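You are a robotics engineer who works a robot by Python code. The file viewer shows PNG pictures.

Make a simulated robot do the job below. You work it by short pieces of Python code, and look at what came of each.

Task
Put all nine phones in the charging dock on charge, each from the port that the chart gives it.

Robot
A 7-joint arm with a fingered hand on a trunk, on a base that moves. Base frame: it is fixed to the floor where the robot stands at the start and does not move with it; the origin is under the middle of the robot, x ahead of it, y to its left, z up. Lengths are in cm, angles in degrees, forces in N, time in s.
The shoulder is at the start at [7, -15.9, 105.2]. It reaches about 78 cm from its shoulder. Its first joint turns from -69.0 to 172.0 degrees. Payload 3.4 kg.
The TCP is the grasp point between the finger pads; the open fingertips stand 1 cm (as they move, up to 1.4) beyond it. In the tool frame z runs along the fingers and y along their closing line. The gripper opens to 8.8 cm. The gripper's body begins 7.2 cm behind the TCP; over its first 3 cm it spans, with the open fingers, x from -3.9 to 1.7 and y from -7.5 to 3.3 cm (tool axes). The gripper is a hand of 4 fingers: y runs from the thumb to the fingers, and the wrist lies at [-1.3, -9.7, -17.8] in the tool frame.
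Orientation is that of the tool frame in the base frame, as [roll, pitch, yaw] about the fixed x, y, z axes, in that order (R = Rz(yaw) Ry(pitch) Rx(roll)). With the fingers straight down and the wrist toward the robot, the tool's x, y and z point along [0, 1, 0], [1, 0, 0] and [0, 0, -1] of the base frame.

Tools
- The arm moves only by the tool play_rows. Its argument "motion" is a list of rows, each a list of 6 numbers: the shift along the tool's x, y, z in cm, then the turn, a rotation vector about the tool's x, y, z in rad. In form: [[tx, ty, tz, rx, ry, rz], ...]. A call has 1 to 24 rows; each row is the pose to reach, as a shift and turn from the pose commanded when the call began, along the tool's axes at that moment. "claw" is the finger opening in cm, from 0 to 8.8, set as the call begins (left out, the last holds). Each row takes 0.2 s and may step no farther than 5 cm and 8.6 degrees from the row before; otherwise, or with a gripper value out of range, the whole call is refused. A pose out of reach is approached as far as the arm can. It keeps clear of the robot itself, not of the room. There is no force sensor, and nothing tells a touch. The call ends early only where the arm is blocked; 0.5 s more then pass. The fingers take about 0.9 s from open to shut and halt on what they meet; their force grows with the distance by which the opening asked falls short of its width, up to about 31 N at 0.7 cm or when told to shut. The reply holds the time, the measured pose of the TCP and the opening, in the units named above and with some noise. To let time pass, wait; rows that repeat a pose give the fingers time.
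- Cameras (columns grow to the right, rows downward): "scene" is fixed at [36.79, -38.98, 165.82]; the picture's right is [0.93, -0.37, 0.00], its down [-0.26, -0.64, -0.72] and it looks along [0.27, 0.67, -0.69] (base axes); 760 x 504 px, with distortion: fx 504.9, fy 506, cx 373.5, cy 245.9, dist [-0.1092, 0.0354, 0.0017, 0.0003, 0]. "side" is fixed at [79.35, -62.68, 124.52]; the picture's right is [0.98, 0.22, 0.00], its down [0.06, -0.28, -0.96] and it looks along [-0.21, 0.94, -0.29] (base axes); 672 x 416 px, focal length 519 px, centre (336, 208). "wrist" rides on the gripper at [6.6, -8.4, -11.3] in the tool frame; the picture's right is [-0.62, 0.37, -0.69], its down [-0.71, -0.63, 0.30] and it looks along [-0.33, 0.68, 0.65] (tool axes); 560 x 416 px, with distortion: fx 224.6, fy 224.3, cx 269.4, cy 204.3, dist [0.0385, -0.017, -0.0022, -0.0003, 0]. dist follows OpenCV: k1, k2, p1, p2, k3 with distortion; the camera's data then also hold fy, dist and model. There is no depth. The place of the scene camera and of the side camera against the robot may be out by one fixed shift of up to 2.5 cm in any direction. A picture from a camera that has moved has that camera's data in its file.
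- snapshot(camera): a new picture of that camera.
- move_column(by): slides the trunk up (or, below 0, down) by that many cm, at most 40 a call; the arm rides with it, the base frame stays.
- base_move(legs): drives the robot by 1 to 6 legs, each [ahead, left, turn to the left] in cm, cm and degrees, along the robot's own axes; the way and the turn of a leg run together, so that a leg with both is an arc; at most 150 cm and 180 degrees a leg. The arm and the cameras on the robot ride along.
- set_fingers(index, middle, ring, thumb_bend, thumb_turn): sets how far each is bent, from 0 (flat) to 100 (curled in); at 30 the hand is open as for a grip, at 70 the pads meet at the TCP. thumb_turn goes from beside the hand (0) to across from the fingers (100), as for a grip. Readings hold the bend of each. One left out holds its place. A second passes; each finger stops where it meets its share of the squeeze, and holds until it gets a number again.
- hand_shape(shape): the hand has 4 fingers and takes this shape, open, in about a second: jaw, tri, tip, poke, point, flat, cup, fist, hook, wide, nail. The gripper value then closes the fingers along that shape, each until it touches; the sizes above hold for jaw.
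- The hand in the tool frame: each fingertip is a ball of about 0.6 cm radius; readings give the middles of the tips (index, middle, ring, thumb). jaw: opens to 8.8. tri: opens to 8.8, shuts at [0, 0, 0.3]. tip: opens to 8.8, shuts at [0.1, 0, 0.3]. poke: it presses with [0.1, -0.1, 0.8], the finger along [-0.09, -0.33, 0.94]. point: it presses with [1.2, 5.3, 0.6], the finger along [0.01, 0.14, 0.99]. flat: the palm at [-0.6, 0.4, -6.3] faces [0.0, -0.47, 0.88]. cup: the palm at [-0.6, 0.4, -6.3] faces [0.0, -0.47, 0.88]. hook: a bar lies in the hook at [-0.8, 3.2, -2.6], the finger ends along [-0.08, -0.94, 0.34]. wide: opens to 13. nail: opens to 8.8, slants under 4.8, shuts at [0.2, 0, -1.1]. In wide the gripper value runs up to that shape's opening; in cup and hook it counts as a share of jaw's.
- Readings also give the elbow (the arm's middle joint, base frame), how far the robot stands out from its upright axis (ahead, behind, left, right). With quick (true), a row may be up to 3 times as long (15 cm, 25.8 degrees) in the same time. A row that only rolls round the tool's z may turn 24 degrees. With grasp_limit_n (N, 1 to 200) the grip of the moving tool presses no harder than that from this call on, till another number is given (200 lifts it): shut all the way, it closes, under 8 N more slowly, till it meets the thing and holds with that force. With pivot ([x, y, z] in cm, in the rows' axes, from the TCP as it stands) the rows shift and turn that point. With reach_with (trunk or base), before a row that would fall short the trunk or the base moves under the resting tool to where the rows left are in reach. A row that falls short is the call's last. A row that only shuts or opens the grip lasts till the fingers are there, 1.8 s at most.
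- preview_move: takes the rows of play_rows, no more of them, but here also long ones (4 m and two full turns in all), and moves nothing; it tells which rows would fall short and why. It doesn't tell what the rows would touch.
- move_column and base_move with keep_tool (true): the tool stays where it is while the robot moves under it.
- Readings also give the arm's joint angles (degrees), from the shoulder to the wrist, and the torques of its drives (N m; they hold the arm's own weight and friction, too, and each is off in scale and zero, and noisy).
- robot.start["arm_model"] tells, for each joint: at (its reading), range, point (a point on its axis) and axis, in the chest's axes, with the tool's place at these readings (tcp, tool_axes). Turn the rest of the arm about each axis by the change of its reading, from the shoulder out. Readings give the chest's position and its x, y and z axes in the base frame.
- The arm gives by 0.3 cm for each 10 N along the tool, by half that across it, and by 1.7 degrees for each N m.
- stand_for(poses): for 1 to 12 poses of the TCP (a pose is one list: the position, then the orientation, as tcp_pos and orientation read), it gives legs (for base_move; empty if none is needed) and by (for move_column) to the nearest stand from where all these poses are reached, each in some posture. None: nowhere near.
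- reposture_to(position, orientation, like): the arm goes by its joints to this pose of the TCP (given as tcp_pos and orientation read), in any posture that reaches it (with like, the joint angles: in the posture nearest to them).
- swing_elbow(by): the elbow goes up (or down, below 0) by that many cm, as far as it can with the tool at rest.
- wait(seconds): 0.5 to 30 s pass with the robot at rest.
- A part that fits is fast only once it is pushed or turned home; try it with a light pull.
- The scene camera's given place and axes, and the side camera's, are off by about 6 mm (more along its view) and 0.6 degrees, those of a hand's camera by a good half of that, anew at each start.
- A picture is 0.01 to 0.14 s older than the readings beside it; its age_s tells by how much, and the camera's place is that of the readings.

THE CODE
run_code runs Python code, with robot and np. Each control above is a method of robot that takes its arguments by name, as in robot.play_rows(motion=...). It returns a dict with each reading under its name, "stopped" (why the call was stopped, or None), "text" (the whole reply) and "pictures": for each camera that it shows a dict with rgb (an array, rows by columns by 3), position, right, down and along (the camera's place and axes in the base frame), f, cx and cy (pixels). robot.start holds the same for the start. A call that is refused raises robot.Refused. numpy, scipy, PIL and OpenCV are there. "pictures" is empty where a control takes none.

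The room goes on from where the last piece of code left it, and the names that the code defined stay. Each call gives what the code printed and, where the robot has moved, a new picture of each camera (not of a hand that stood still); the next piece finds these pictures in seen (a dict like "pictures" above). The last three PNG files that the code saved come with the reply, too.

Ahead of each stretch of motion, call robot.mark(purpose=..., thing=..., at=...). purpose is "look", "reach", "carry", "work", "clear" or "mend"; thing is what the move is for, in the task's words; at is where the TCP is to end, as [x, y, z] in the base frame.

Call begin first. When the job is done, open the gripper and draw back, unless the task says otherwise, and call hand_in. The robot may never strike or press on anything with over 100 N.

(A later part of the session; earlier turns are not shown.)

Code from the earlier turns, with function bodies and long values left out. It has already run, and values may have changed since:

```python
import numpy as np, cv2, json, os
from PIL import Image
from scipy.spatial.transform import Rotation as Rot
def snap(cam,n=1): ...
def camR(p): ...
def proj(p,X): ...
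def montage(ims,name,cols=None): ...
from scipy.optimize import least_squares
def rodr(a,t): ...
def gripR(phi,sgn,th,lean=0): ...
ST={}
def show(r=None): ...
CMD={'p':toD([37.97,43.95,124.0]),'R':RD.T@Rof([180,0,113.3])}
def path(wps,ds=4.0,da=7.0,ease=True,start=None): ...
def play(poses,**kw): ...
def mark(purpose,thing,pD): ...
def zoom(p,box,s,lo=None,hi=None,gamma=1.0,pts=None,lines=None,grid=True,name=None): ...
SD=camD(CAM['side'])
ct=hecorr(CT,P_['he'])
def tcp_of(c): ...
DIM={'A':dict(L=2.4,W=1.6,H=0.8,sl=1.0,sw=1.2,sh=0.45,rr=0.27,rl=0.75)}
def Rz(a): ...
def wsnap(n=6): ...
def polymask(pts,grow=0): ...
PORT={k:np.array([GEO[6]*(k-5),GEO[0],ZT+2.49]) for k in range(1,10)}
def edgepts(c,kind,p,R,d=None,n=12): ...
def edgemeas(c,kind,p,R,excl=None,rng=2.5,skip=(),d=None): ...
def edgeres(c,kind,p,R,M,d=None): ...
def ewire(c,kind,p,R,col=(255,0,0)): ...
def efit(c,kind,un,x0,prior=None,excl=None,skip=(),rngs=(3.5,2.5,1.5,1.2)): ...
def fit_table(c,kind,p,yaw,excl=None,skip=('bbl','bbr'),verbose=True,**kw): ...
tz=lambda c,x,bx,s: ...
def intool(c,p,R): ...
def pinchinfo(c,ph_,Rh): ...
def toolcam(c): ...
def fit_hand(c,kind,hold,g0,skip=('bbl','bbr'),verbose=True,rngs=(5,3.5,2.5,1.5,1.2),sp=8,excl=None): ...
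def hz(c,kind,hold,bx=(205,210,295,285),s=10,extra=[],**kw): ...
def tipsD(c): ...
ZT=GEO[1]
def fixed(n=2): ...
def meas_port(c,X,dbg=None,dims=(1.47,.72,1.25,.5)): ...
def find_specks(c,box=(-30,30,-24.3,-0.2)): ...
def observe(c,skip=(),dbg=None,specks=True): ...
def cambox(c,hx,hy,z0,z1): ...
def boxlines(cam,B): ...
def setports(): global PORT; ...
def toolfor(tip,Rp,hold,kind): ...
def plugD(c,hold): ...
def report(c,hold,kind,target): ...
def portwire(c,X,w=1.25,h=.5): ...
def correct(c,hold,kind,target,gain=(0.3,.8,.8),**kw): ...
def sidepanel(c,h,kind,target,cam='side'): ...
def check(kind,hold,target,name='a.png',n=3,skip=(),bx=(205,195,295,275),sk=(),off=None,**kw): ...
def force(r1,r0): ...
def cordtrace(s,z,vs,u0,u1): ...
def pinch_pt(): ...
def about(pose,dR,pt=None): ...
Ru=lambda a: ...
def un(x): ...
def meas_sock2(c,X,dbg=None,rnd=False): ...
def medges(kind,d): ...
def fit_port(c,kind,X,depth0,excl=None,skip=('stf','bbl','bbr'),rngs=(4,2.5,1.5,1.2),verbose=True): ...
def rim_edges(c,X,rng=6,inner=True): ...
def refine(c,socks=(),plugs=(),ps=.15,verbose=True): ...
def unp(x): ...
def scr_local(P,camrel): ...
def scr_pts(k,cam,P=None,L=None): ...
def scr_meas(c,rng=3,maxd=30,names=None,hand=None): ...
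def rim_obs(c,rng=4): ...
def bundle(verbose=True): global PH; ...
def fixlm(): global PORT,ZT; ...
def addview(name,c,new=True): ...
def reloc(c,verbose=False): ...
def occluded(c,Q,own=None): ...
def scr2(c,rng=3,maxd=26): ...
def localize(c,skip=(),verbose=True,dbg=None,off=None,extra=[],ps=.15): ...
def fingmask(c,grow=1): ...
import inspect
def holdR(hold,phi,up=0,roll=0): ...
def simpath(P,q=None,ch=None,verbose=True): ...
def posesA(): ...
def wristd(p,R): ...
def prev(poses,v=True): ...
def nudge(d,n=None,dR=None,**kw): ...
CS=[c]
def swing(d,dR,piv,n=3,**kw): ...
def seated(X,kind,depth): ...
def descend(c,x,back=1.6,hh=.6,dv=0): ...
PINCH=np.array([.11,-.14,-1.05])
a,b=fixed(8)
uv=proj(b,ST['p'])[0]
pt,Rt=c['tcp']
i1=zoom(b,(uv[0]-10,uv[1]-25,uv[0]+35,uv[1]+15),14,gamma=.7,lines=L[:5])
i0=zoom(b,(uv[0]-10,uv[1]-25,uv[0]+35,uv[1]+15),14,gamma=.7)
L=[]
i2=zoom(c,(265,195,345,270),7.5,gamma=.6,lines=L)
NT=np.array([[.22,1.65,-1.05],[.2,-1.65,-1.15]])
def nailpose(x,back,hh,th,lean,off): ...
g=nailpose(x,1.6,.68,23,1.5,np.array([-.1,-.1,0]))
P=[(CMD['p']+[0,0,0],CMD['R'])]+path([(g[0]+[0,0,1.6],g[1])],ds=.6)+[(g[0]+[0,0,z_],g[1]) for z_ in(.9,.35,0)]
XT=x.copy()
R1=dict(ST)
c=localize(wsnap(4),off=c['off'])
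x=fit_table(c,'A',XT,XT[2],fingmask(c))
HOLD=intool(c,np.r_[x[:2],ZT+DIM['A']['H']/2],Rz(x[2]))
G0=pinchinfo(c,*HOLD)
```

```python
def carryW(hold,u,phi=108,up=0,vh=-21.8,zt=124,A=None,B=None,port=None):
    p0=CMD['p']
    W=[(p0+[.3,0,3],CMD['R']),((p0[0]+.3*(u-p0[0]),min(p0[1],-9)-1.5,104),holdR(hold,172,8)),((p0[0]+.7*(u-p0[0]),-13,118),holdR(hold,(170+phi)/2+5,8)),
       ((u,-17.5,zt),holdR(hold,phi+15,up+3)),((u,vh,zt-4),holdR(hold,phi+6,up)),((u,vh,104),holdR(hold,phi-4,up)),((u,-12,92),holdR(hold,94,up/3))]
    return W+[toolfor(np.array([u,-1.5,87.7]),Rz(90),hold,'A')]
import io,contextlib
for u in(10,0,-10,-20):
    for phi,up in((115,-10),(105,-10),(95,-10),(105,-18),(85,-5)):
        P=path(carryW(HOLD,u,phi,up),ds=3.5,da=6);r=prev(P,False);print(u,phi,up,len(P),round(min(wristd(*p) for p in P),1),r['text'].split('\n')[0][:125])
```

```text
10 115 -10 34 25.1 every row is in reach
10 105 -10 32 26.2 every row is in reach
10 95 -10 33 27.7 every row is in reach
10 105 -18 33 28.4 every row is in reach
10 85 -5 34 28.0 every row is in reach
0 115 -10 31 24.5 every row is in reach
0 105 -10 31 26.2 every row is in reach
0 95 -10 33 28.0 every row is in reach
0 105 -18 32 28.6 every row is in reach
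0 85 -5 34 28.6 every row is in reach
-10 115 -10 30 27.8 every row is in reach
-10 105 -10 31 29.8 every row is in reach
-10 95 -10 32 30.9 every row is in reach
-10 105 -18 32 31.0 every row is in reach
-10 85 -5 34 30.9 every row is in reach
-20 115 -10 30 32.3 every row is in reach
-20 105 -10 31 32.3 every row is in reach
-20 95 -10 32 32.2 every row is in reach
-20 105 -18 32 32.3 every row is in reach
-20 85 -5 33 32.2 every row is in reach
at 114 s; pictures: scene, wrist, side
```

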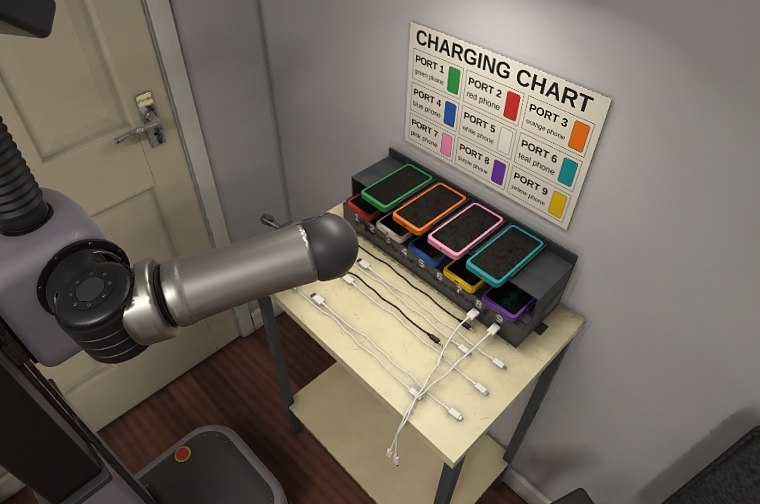

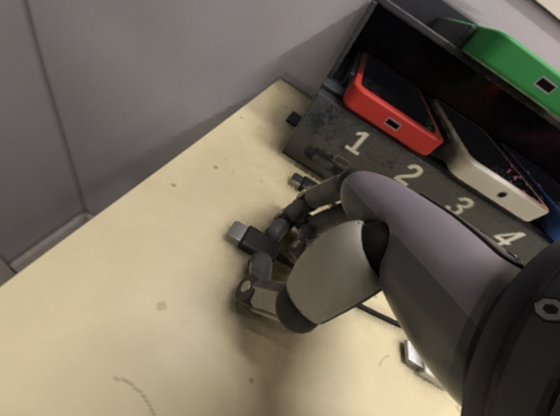

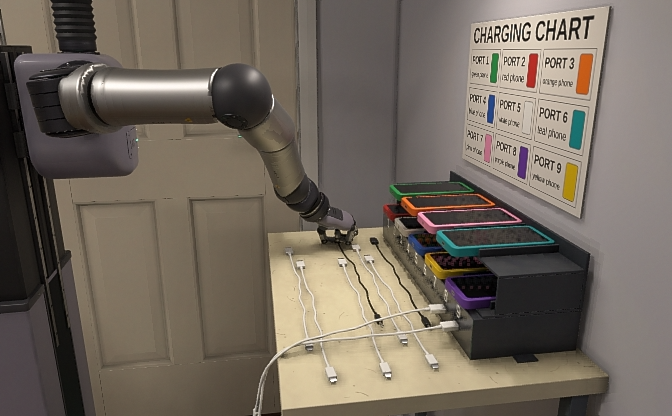

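```python
p0=CMD['p'].copy()
W=[(p0+[.1,0,2.5],CMD['R']),((-15,-8.5,101),holdR(HOLD,174,8)),((-2,-7.5,113),holdR(HOLD,150,10)),((7.5,-9,120.5),holdR(HOLD,122,6)),((9,-23.3,121.5),holdR(HOLD,96,-3))]
P=path(W,ds=3.6,da=6.5);P2=path([((9,-23,104),holdR(HOLD,91,-2))],ds=3.6,start=P[-1]);print(len(P));r=prev(P+P2)
if r['text'].startswith('every'):
    mark('carry','USB-A plug of a black cable, to port 7',toolfor(PORT[7]+[0,-1.7,0],Rz(90),HOLD,'A')[0])
    play([(p0+[0,0,.4],CMD['R'])]+P,claw=0,grasp_limit_n=14);show()
    c=wsnap(1);c['tcp']=tcp_of(c);h=fit_hand(c,'A',HOLD,G0);hz(c,'A',h,(210,200,300,275),9).save('a.png')
```

```text
20
would fall short: row 19, 20 (row 19: joint 1, 6 at its end (1 is at the shoulder); short by 1.1 cm and 1.0 degrees; another posture of the arm reaches the last pose; with reach_with the robot looks for a place from which the rows are in reach)
at 114 s; pictures: scene, wrist, side
```

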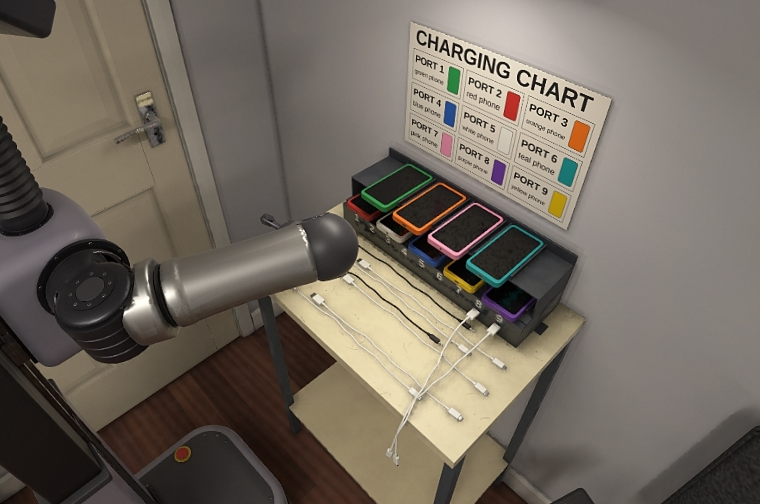

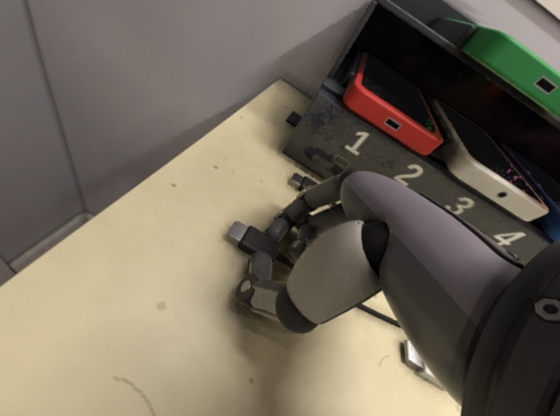

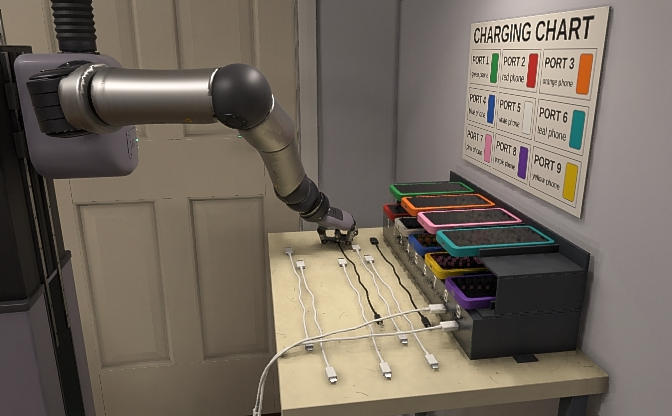

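```python
p0=CMD['p'].copy()
for phi,up,vh in((102,-3,-23),(106,-3,-22.6),(110,-6,-22.6),(106,-3,-22)):
    W=[(p0+[.1,0,2.5],CMD['R']),((-15,-8.5,101),holdR(HOLD,174,8)),((-2,-7.5,113),holdR(HOLD,150,10)),((7.5,-9,120.5),holdR(HOLD,124,6)),((8,vh,121),holdR(HOLD,phi,up))]
    P=path(W,ds=3.6,da=6.5);P2=path([((8.5,vh,104),holdR(HOLD,94,-2))],ds=3.6,start=P[-1]);r=prev(P+P2)
    if r['text'].startswith('every'): break
if r['text'].startswith('every'):
    print(phi,up,vh)
    mark('carry','USB-A plug of a black cable, to port 7',toolfor(PORT[7]+[0,-1.7,0],Rz(90),HOLD,'A')[0])
    play([(p0+[0,0,.4],CMD['R'])]+P,claw=0,grasp_limit_n=14);show()
    c=wsnap(1);c['tcp']=tcp_of(c);h=fit_hand(c,'A',HOLD,G0);hz(c,'A',h,(210,200,300,275),9).save('a.png')
```

```text
every row is in reach
102 -3 -23
t 119.4 tcpD [  7.95 -23.09 121.29] ori [178.3, -20.2, 32.3] open 0.92 stopped None 
 q [168.9, 70.4, 49.0, 129.0, 85.0, 115.0, -52.9] tau [5.22, -6.81, 4.03, -3.4, -0.39, -0.07, -0.12] 
 tips [[0.3, 1.03, -1.0], [-0.67, -0.15, -4.86], [-2.07, -0.35, -5.56], [0.27, -1.37, -1.14]] bend [73.0, 100.0, 100.0, 50.0, 100.0] elbow [ 20.86 -49.45 128.44] chest [7.41, 18.54, 117.59]
in hand d [ 0.04 -0.01  0.05 -2.59 -0.42 -4.12] +- [0.01 0.02 0.05 1.13 2.01 1.19] rms 0.36 14 tip [ 2.56 -0.1   0.17]
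at 120 s; pictures: scene, wrist, side, a.png
```

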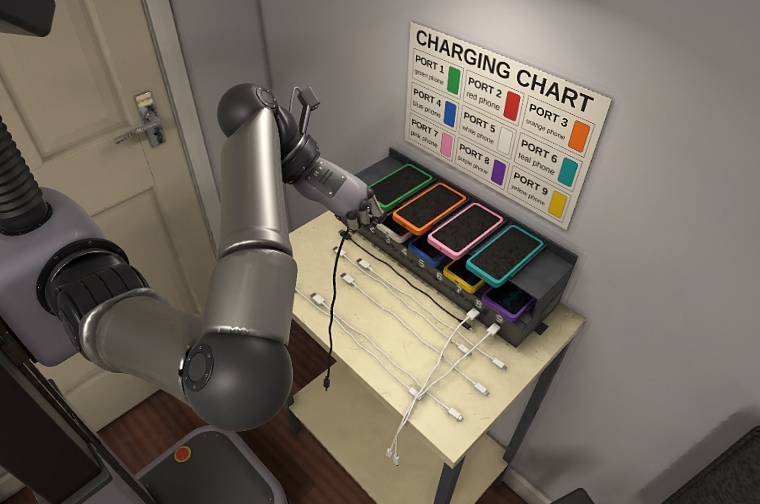

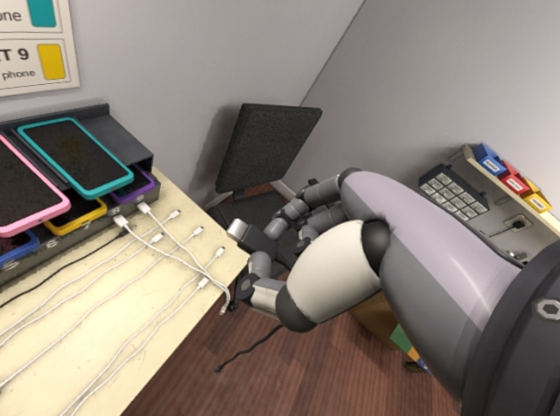

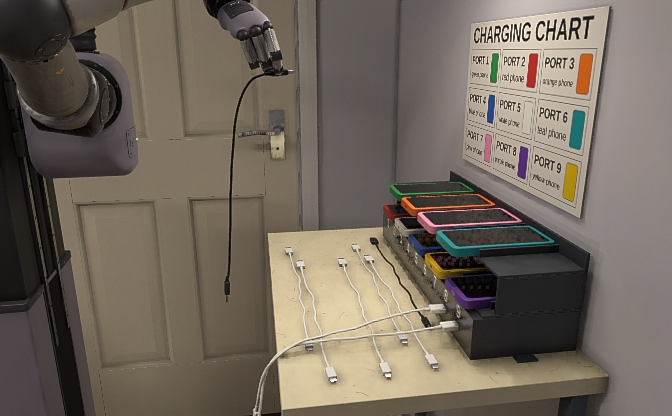

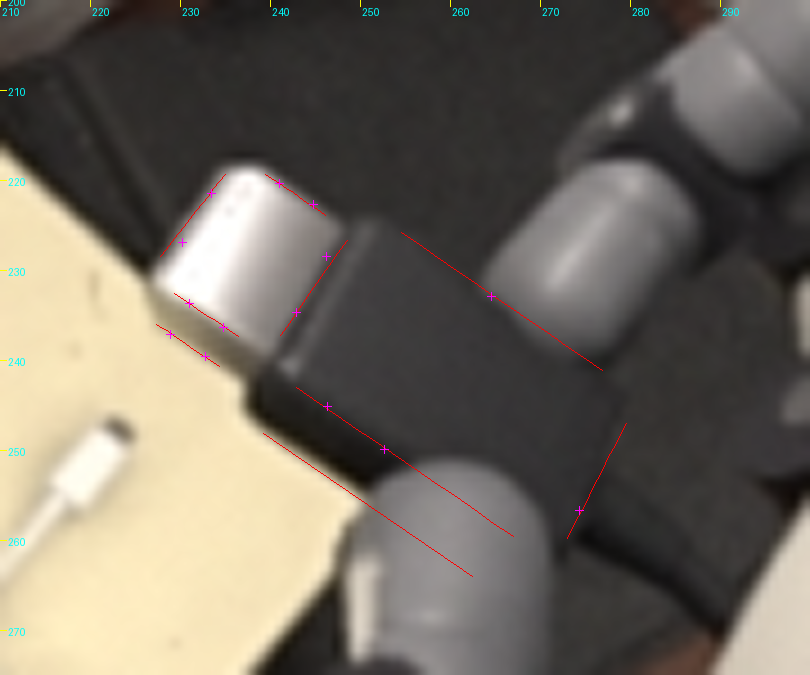

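```python
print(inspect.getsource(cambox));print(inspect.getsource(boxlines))
H6=h
for d_ in(-2,0,.9,1.5):
    g=toolfor(PORT[7]+[0,d_,0],Rz(90),H6,'A');print(d_,g[0],g[0]+g[1]@ct['position'])
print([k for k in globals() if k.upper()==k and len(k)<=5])
```

```text
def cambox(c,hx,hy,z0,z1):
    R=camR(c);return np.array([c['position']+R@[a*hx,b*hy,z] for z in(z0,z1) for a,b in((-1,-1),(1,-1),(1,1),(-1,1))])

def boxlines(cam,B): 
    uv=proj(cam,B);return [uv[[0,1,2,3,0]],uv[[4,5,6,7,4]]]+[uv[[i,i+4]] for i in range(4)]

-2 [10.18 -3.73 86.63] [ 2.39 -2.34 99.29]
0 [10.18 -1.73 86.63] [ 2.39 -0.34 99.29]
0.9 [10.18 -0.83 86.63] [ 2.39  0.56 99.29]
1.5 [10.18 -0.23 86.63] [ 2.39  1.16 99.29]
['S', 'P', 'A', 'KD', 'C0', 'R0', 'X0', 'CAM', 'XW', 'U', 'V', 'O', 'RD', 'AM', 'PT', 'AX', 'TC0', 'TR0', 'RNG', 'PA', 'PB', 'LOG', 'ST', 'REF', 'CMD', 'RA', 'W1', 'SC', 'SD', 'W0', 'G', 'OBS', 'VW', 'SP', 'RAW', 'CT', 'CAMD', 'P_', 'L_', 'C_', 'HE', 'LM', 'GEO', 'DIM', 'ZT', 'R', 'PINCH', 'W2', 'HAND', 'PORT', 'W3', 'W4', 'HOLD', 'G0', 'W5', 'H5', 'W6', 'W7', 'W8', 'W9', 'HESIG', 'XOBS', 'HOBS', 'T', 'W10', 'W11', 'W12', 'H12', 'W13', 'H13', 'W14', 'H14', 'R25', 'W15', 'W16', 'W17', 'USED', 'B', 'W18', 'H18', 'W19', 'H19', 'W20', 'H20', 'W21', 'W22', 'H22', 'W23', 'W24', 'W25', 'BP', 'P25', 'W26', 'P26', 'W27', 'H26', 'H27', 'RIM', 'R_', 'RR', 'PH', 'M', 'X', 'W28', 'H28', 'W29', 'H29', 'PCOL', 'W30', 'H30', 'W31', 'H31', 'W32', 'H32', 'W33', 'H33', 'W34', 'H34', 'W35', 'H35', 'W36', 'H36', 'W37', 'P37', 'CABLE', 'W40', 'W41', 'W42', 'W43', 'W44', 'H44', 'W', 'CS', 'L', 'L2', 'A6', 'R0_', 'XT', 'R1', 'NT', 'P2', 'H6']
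at 120 s; pictures: none, as the robot has not moved
```

```python
import glob,os
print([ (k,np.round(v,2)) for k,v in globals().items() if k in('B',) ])
a,b=fixed(4);c=localize(wsnap(2))
uv=proj(a,c['position'])[0];bx=(uv[0]-30,uv[1]-28,uv[0]+22,uv[1]+22)
Bx=cambox(c,1.2,1.2,-2.4,-.2)
montage([zoom(a,bx,12,gamma=.7),zoom(a,bx,12,gamma=.7,lines=boxlines(a,Bx),pts=[uv])],'a.png')
print(camR(c))
print(sorted(glob.glob('*.png'))[:60])
```

```text
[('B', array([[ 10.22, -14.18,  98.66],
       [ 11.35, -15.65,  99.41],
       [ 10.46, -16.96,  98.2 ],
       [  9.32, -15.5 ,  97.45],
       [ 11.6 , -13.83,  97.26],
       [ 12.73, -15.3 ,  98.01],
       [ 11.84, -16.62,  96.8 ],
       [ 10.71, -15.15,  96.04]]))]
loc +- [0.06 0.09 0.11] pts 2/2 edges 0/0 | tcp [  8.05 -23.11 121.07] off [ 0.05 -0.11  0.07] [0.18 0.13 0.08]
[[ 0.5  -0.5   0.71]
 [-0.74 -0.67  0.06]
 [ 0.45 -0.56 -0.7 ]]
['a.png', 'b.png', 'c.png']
at 122 s; pictures: a.png
```

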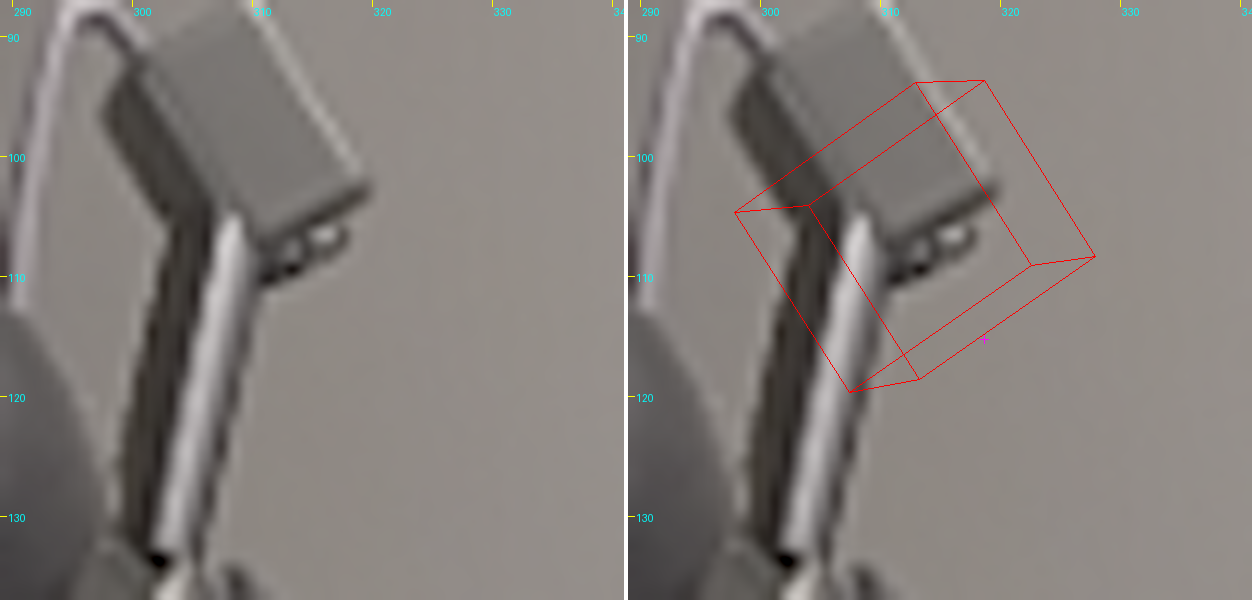

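```python
pre=toolfor(PORT[7]+[0.05,-2.0,0.25],Rz(90),H6,'A')
P=path([((8.5,-23,108),holdR(H6,93,-2)),((9.3,-18.5,97),holdR(H6,90,0)),((10,-9.5,89.5),holdR(H6,90,0)),pre],ds=3.3,da=6);r=prev(P)
if r['text'].startswith('every'):
    play(P);show()
    c,h=check('A',H6,PORT[7],bx=(210,195,300,275),off=np.array([0,-.1,-.15]))
```

```text
every row is in reach
t 126.2 tcpD [10.28 -3.93 86.95] ori [-178.8, -22.7, 23.2] open 0.91 stopped None 
 q [105.2, 43.1, 38.5, 89.1, 58.8, 65.6, -21.2] tau [12.93, -1.86, 4.16, -2.41, -0.32, 0.31, -0.12] 
 tips [[0.3, 1.03, -1.0], [-0.67, -0.15, -4.86], [-2.07, -0.35, -5.56], [0.27, -1.37, -1.14]] bend [73.0, 100.0, 100.0, 50.0, 100.0] elbow [ 12.63 -32.37 121.12] chest [7.53, 18.51, 117.62]
loc +- [0.01 0.02 0.02] pts 1/1 edges 27/27 | tcp [10.27 -3.98 86.76] off [ 0.04 -0.25 -0.12] [ 0.05  0.22 -0.01]
in hand d [-0.   -0.    0.07  3.4  -0.5  -1.41] +- [0.01 0.02 0.04 1.22 1.83 1.31] rms 0.42 17 tip [ 2.6  -0.04  0.18]
tip-target [ 0.15 -2.2   0.14] roll,pitch(down+),yaw [ 3.63 -0.5  -1.44]
at 126 s; pictures: scene, wrist, side, a.png
```

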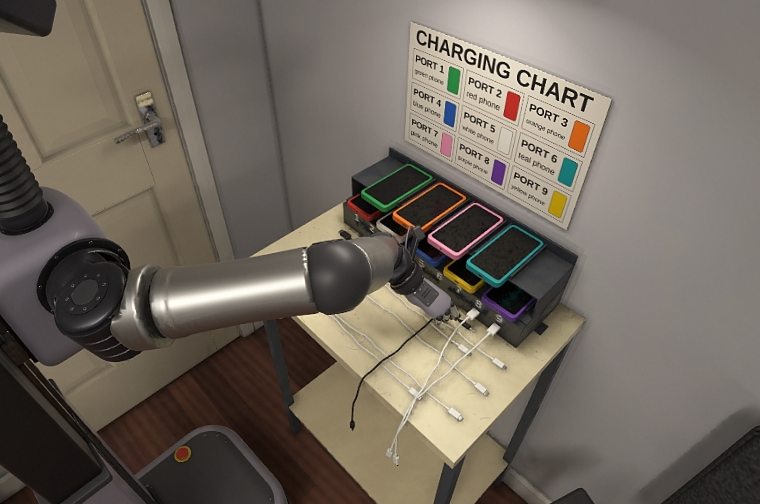

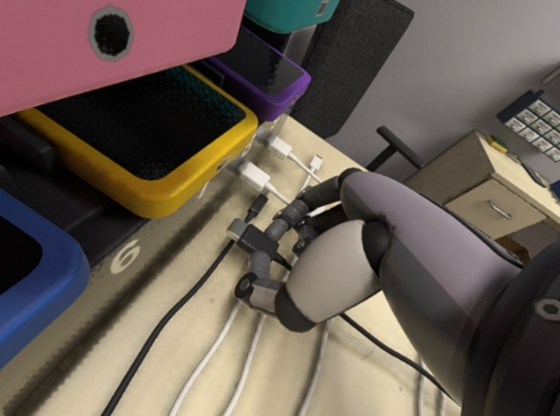

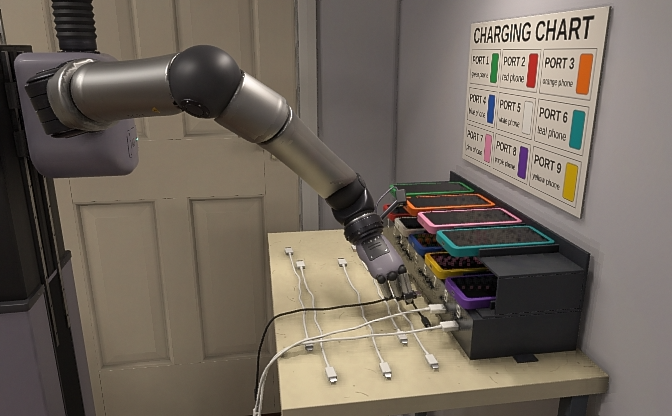

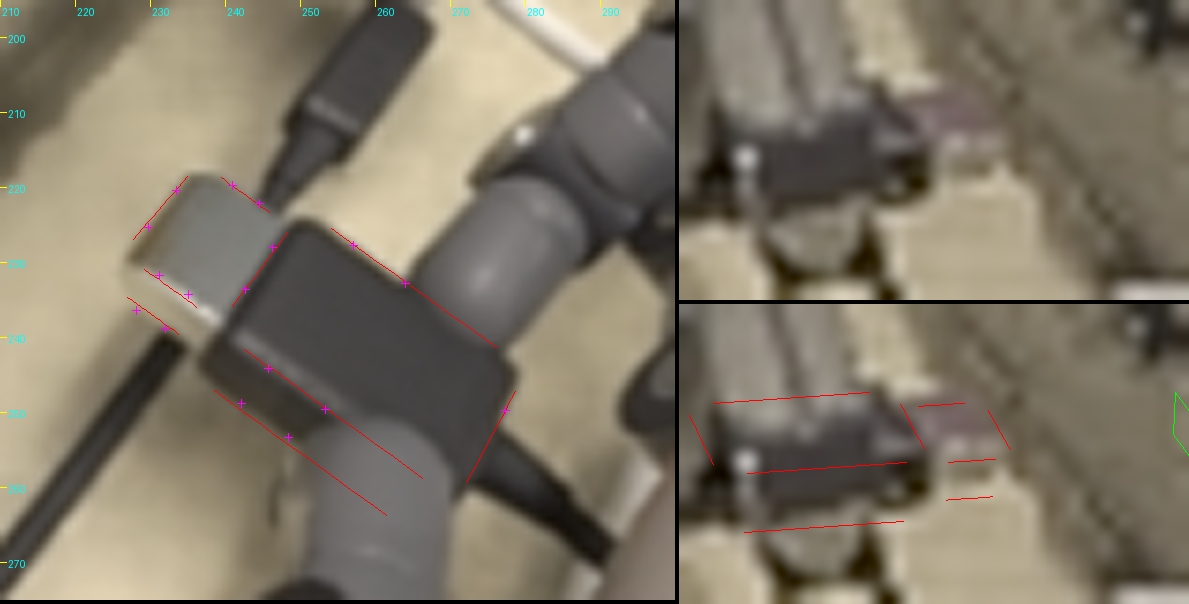

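```python
a,b=fixed(12);c=localize(wsnap(6),off=c['off']);h=fit_hand(c,'A',HOLD,G0);report(c,h,'A',PORT[7])
for k in(8,9): fit_port(c,'A',PORT[k],.86,fingmask(c),skip=('stf','stl','str','sbl','bbl','bbr'))
uv=proj(b,plugD(c,h)[0])[0];bx=(uv[0]-18,uv[1]-10,uv[0]+50,uv[1]+40)
L=ewire(b,'A',*seated(PORT[8],'A',.86))+ewire(b,'A',*seated(PORT[9],'A',.86))+ewire(b,'A',*plugD(c,h))
montage([zoom(b,bx,10,gamma=.8),zoom(b,bx,10,gamma=.8,lines=L)],'a.png')
```

```text
loc +- [0.01 0.02 0.02] pts 1/1 edges 27/27 | tcp [10.27 -3.98 86.76] off [ 0.04 -0.25 -0.12] [ 0.05  0.23 -0.02]
in hand d [ 0.   -0.01  0.06  0.63 -1.39 -5.31] +- [0.01 0.02 0.04 1.06 1.83 1.38] rms 0.37 16 tip [ 2.61 -0.05  0.16]
tip-target [ 0.13 -2.2   0.16] roll,pitch(down+),yaw [ 3.49 -0.84 -1.28]
depth,du,dz,roll,pitch,yaw [ 0.83 -0.03 -0.   -1.21  1.3  -3.42] +- [0.02 0.04 0.03 0.87 1.76 1.77] rms 0.16 10
depth,du,dz,roll,pitch,yaw [ 0.85 -0.02 -0.01 -2.05 -0.7  -0.81] +- [0.03 0.04 0.03 0.92 2.62 3.69] rms 0.13 8
at 126 s; pictures: a.png
```

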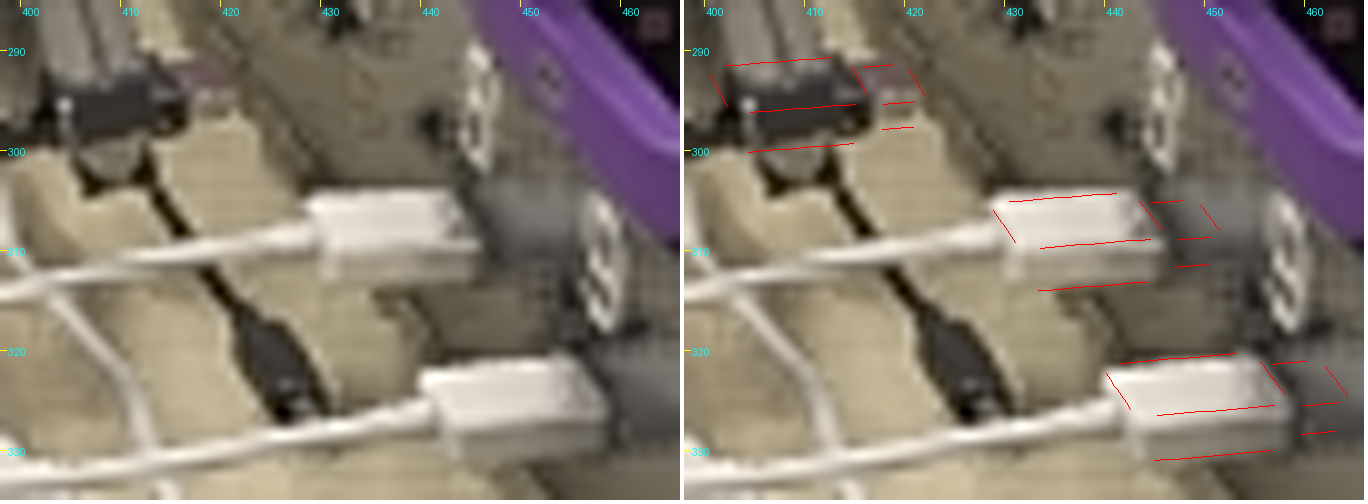

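```python
def fit2(c,b,kind,hold,g0,skip=('bbl','bbr'),sskip=('btl','btr','btb','btf','bbl','bbr'),hold0=None,sw=1.6,rngs=(3,2,1.5,1.2),verbose=True,sr=3):
    """plug pose in the tool frame from the hand camera and a fixed camera together"""
    q=toolcam(c);tp=np.array(c['st']['fingertips'])[[0,3]];mid=tp.mean(0);gm=g0.mean(0);ex=fingmask(c);h0=hold0 or hold
    def un(x):
        R=h0[1]@Rot.from_rotvec(np.radians(x[3:])).as_matrix();return mid-R@(gm+x[:3]),R
    x=np.r_[hold[1].T@(mid-hold[0])-gm,np.degrees(Rot.from_matrix(h0[1].T@hold[1]).as_rotvec())]
    for rg in rngs:
        M=edgemeas(q,kind,*un(x),ex,rg,skip);M2=edgemeas(b,kind,*plugD(c,un(x)),None,min(rg,1.8),sskip)
        f=lambda x:np.r_[edgeres(q,kind,*un(x),M),edgeres(b,kind,*plugD(c,un(x)),M2)/sw*1.5,x[0]/.15,x[1]/.04,x[2]/.07,x[3]/sr,x[4]/8,x[5]/8]
        s=least_squares(f,x,loss='soft_l1');x=s.x
    h=un(x);c['M']=M;b['M']=M2
    if verbose: print('joint d',x,'side res',[(m[0],round(float(e*m[4]),2)) for m,e in zip(M2,edgeres(b,kind,*plugD(c,h),M2))])
    return h
h2=fit2(c,b,'A',h,G0,hold0=HOLD,sskip=('btl','btr','btb','btf','bbl'));report(c,h2,'A',PORT[7])
bx=(uv[0]-18,uv[1]-10,uv[0]+16,uv[1]+12)
montage([zoom(b,bx,18,gamma=.8,lines=ewire(b,'A',*plugD(c,h2)),pts=[m[2] for m in b['M']]),hz(c,'A',h2,(215,210,290,265),8)],'a.png')
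```

```text
joint d [-0.   -0.07 -0.    1.84 -2.12 -5.3 ] side res [('stl', -0.14), ('bbr', -0.05), ('bbr', 0.08), ('str', 0.82), ('sbr', 0.18), ('stf', 0.44)]
tip-target [ 0.07 -2.2   0.26] roll,pitch(down+),yaw [ 4.73 -1.51 -1.33]
at 126 s; pictures: a.png
```

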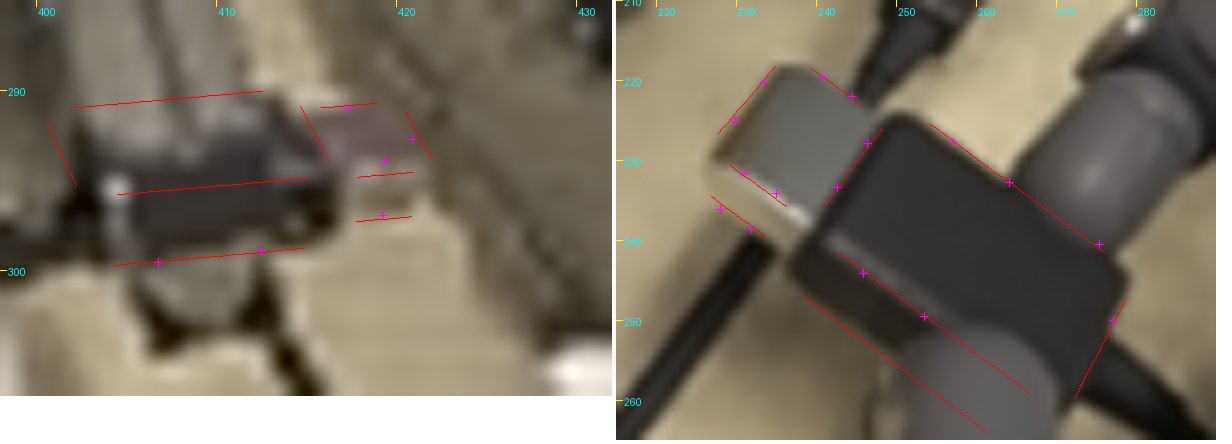

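```python
h=h2
mark('work','USB-A plug into port 7',toolfor(PORT[7]+[0,.9,0],Rz(90),h,'A')[0])
g=correct(c,h,'A',PORT[7]+[0,-.3,.02],gain=(.6,0,0));print(g[0]-CMD['p'])
play(path([g],ds=.8));show();R0=dict(ST)
def check2(kind,hold,target,off,hold0,n=4,bx=(210,195,300,275),skip=('bbl','bbr'),sskip=('btl','btr','btb','btf','bbl'),**kw):
    c=localize(wsnap(n),off=off);b=dict(SD);s=snap('side',6);b['avg']=s['avg'];b['rgb']=s['rgb'];b.pop('_f32',None)
    h1=fit_hand(c,kind,hold,G0,skip=skip);report(c,h1,kind,target)
    h=fit2(c,b,kind,hold,G0,skip=skip,sskip=sskip,hold0=hold0,**kw);report(c,h,kind,target);print('same hold:',end=' ');report(c,hold,kind,target)
    w,hh={'A':(1.25,.5),'C':(.88,.3),'R':(.4,.4)}[kind];Hw=plugD(c,h);uv=proj(b,Hw[0])[0];b2=(uv[0]-16,uv[1]-10,uv[0]+18,uv[1]+10)
    l=hz(c,kind,h,bx,7.5,extra=[portwire(c,target,w,hh)],gamma=.8);a1=zoom(b,b2,15,gamma=.7,grid=False);a2=zoom(b,b2,15,gamma=.7,lines=ewire(b,kind,*Hw)+[portwire(b,target,w,hh)],pts=[m[2] for m in b['M']],grid=False)
    M=Image.new('RGB',(l.width+a1.width+4,max(l.height,2*a1.height+4)));M.paste(l,(0,0));M.paste(a1,(l.width+4,0));M.paste(a2,(l.width+4,a1.height+4));M.save('a.png')
    c['side']=b;CS.append(c);return c,h
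c,h3=check2('A',h,PORT[7],c['off'],HOLD)
```

```text
[-0.03  1.89 -0.22]
t 127.4 tcpD [10.07 -1.87 86.67] ori [178.3, -22.5, 24.2] open 0.91 stopped None 
 q [102.6, 38.5, 39.2, 82.6, 60.3, 65.9, -22.9] tau [13.62, -1.51, 3.66, -2.76, -0.44, 0.29, -0.17] 
 tips [[0.3, 1.03, -1.0], [-0.67, -0.15, -4.86], [-2.07, -0.35, -5.56], [0.27, -1.37, -1.14]] bend [73.0, 100.0, 100.0, 50.0, 100.0] elbow [ 10.92 -31.22 120.69] chest [7.55, 18.54, 117.62]
loc +- [0.02 0.02 0.04] pts 1/1 edges 18/18 | tcp [10.09 -2.06 86.6 ] off [-0.11 -0.22 -0.06] [-0.    0.22  0.01]
in hand d [ 0.   -0.    0.07 -1.38  2.58 -1.49] +- [0.01 0.02 0.04 1.09 1.84 1.39] rms 0.33 15 tip [2.56 0.01 0.24]
tip-target [-0.02 -0.29 -0.11] roll,pitch(down+),yaw [ 0.5   1.15 -2.73]
joint d [ 0.01 -0.05  0.02  1.31 -0.88 -5.98] side res [('stl', -0.03), ('bbr', 1.02), ('bbr', -0.84), ('str', 0.53), ('sbr', 0.04), ('stf', 0.45)]
tip-target [-0.1  -0.29  0.01] roll,pitch(down+),yaw [ 1.29 -0.23 -1.94]
same hold: tip-target [-0.15 -0.27  0.09] roll,pitch(down+),yaw [ 1.88 -1.46 -1.29]
at 127 s; pictures: scene, wrist, side, a.png
```

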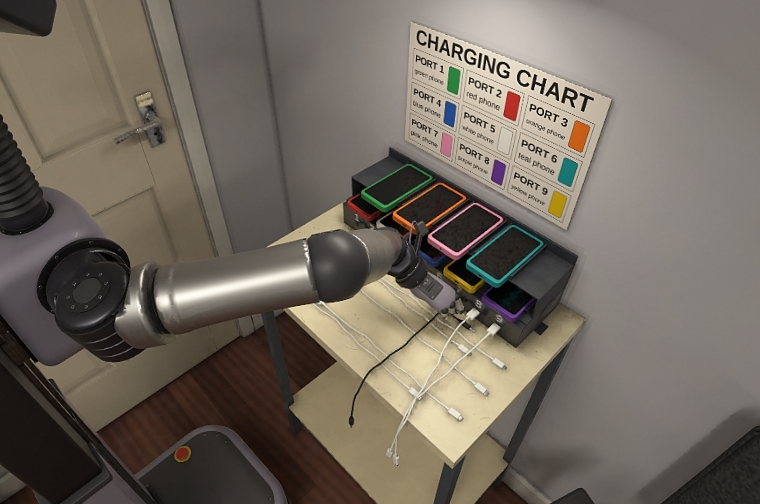

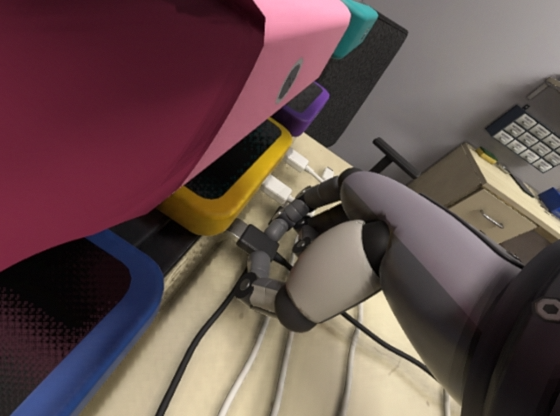

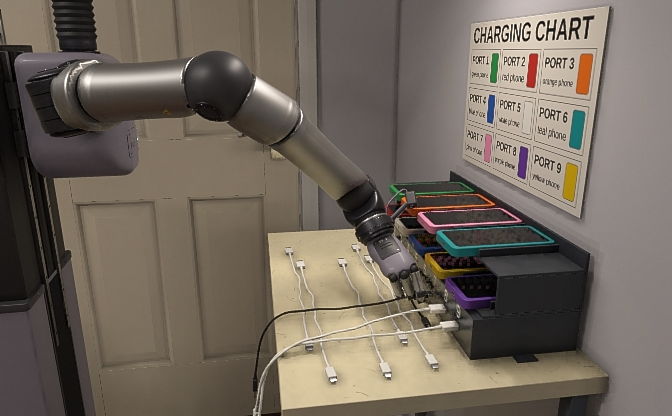

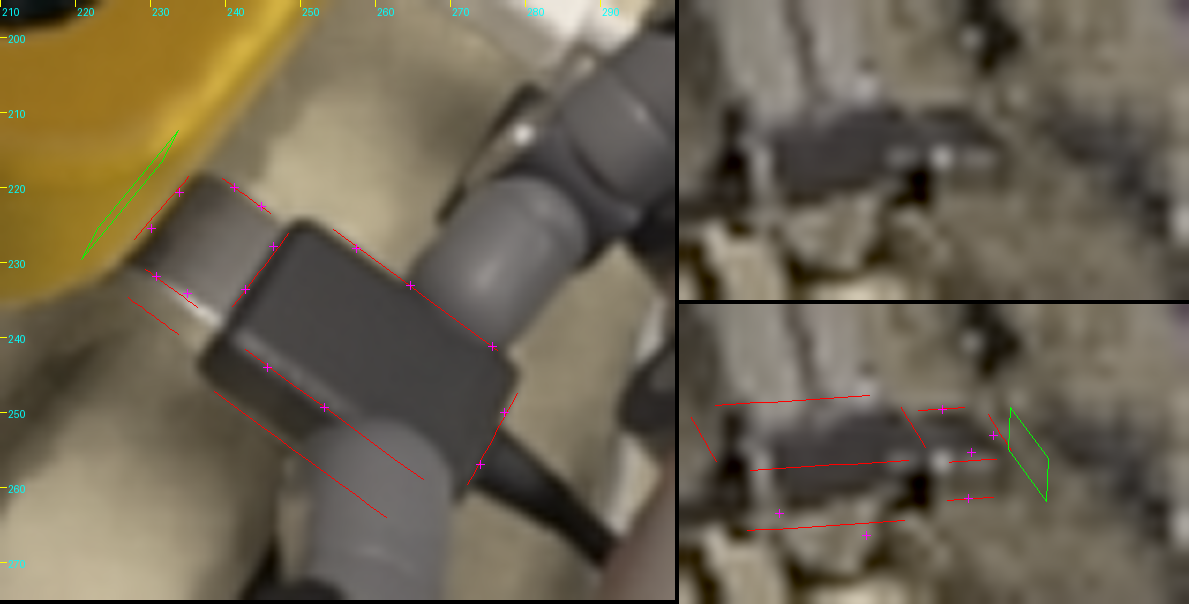

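```python
h=h3;p0=CMD['p'].copy()
play([(p0+[.09,.12,.03],CMD['R']),(p0+[.09,.35,.03],CMD['R']),(p0+[.05,.6,-.02],CMD['R']),(p0+[0,.8,-.08],CMD['R'])]);show();print('F',force(ST,R0))
c,h3=check2('A',h,PORT[7],c['off']+[.05,-.15,.1],HOLD,skip=('bbl','bbr','stf'),sskip=('btl','btr','btb','btf','bbl','stf'))
```

```text
t 128.8 tcpD [10.21 -1.25 86.74] ori [178.2, -22.5, 24.3] open 0.99 stopped None 
 q [101.7, 37.4, 39.6, 80.1, 61.3, 65.4, -24.2] tau [15.6, -2.3, 4.81, -2.75, -0.68, -0.41, -0.14] 
 tips [[0.22, 1.01, -0.93], [-0.67, -0.15, -4.86], [-2.07, -0.35, -5.56], [0.18, -1.3, -1.19]] bend [73.0, 100.0, 100.0, 50.0, 100.0] elbow [ 10.56 -30.49 120.17] chest [7.38, 18.52, 117.66]
F [-2.1   2.63  0.99]
loc +- [0.02 0.04 0.06] pts 1/2 edges 2/2 | tcp [10.2  -1.39 86.61] off [ 0.   -0.35  0.03] [ 0.03  0.21 -0.04]
in hand d [ 0.14  0.01 -0.03  0.32  1.86  3.2 ] +- [0.02 0.02 0.03 0.   0.   0.05] rms 0.20 8 tip [ 2.39 -0.14  0.12]
tip-target [-0.05  0.17 -0.05] roll,pitch(down+),yaw [1.64 1.51 1.26]
joint d [ 0.14 -0.01 -0.05  1.63  1.54 -3.1 ] side res [('stl', -0.07), ('bbr', 1.13), ('str', -0.35), ('sbr', 0.33)]
tip-target [-0.05  0.17 -0.06] roll,pitch(down+),yaw [1.54 2.13 0.91]
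same hold: tip-target [0.02 0.39 0.02] roll,pitch(down+),yaw [ 1.28 -0.27 -1.99]
at 129 s; pictures: scene, wrist, side, a.png
```

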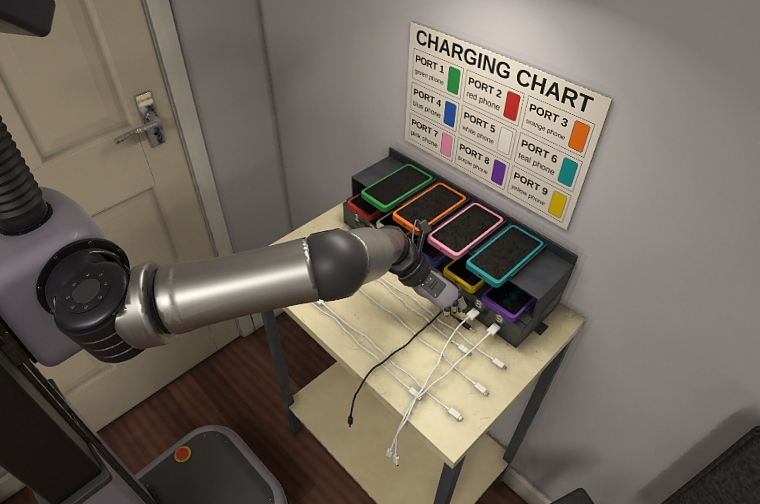

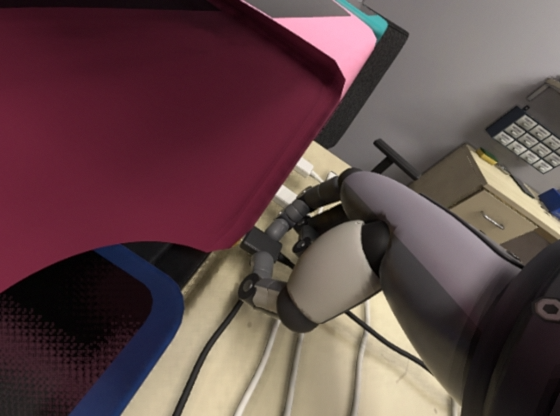

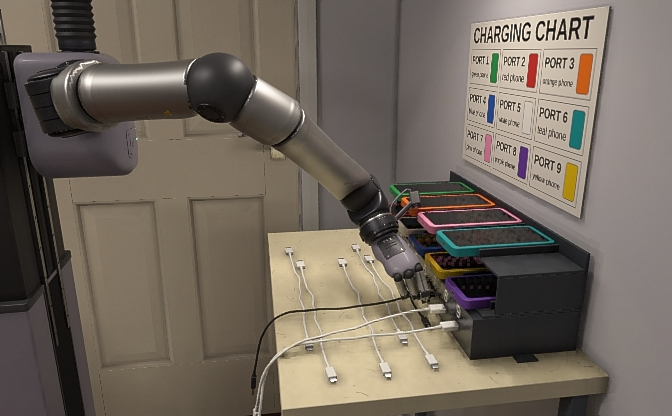

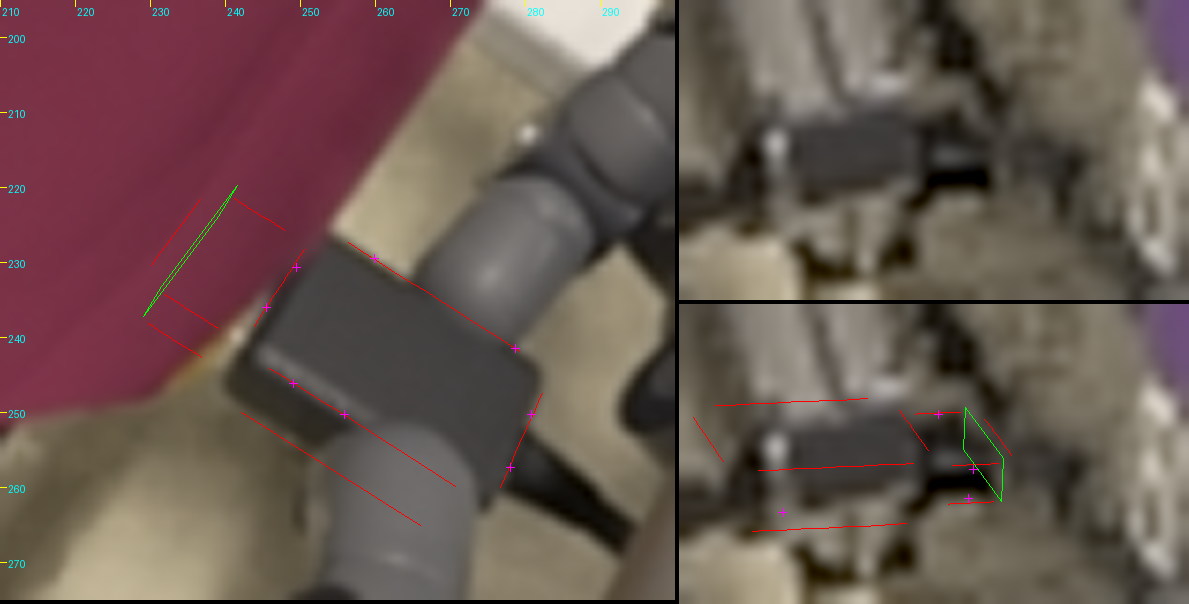

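```python
h=h3
play([(CMD['p'],CMD['R'])],claw=0,grasp_limit_n=25)
piv=CMD['p']+CMD['R']@PINCH
swing([-.3,1.1,-.22],Rz(-3)@rodr([0,1,0],np.radians(1.5)),piv,n=4);show();print('F',force(ST,R0))
def sideseat(k,kind='A',X=None,name='a.png',dp=.86,others=()):
    a,b=fixed(8);X=PORT[k] if X is None else X;uv=proj(b,X)[0];bx=(uv[0]-30,uv[1]-14,uv[0]+12,uv[1]+16)
    L=ewire(b,kind,*seated(X,kind,dp))
    montage([zoom(b,bx,15,gamma=.7),zoom(b,bx,15,gamma=.7,lines=L)],name);return b
b=sideseat(7)
c=wsnap(3);c['tcp']=(ST['p']+[0,-.12,-.12],tcp_of(c)[1]);h3=fit_hand(c,'A',h,G0,skip=('stf','stl','str','sbl','btf','bbl','bbr'));report(c,h3,'A',PORT[7]);hz(c,'A',h3,(215,205,300,275),8).save('b.png')
```

```text
t 130.9 tcpD [10.1  -0.41 86.54] ori [179.5, -22.7, 20.6] open 0.87 stopped None 
 q [99.8, 35.3, 41.2, 75.2, 64.8, 65.7, -24.8] tau [17.28, -4.76, 6.88, -3.42, -1.25, -1.81, -0.07] 
 tips [[0.3, 0.97, -1.01], [-0.67, -0.15, -4.86], [-2.07, -0.35, -5.56], [-0.09, -1.14, -1.3]] bend [73.0, 100.0, 100.0, 50.0, 100.0] elbow [  9.39 -29.75 119.65] chest [7.38, 18.36, 117.68]
F [-4.71 10.44 -0.47]
in hand d [-0.    0.   -0.   -3.46 -0.   12.2 ] +- [0.15 0.02 0.05 2.89 8.   3.98] rms nan 0 tip [ 2.35 -0.61  0.1 ]
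tip-target [-0.48  1.01 -0.23] roll,pitch(down+),yaw [-0.24  1.7   9.88]
at 131 s; pictures: scene, wrist, side, a.png, b.png
```

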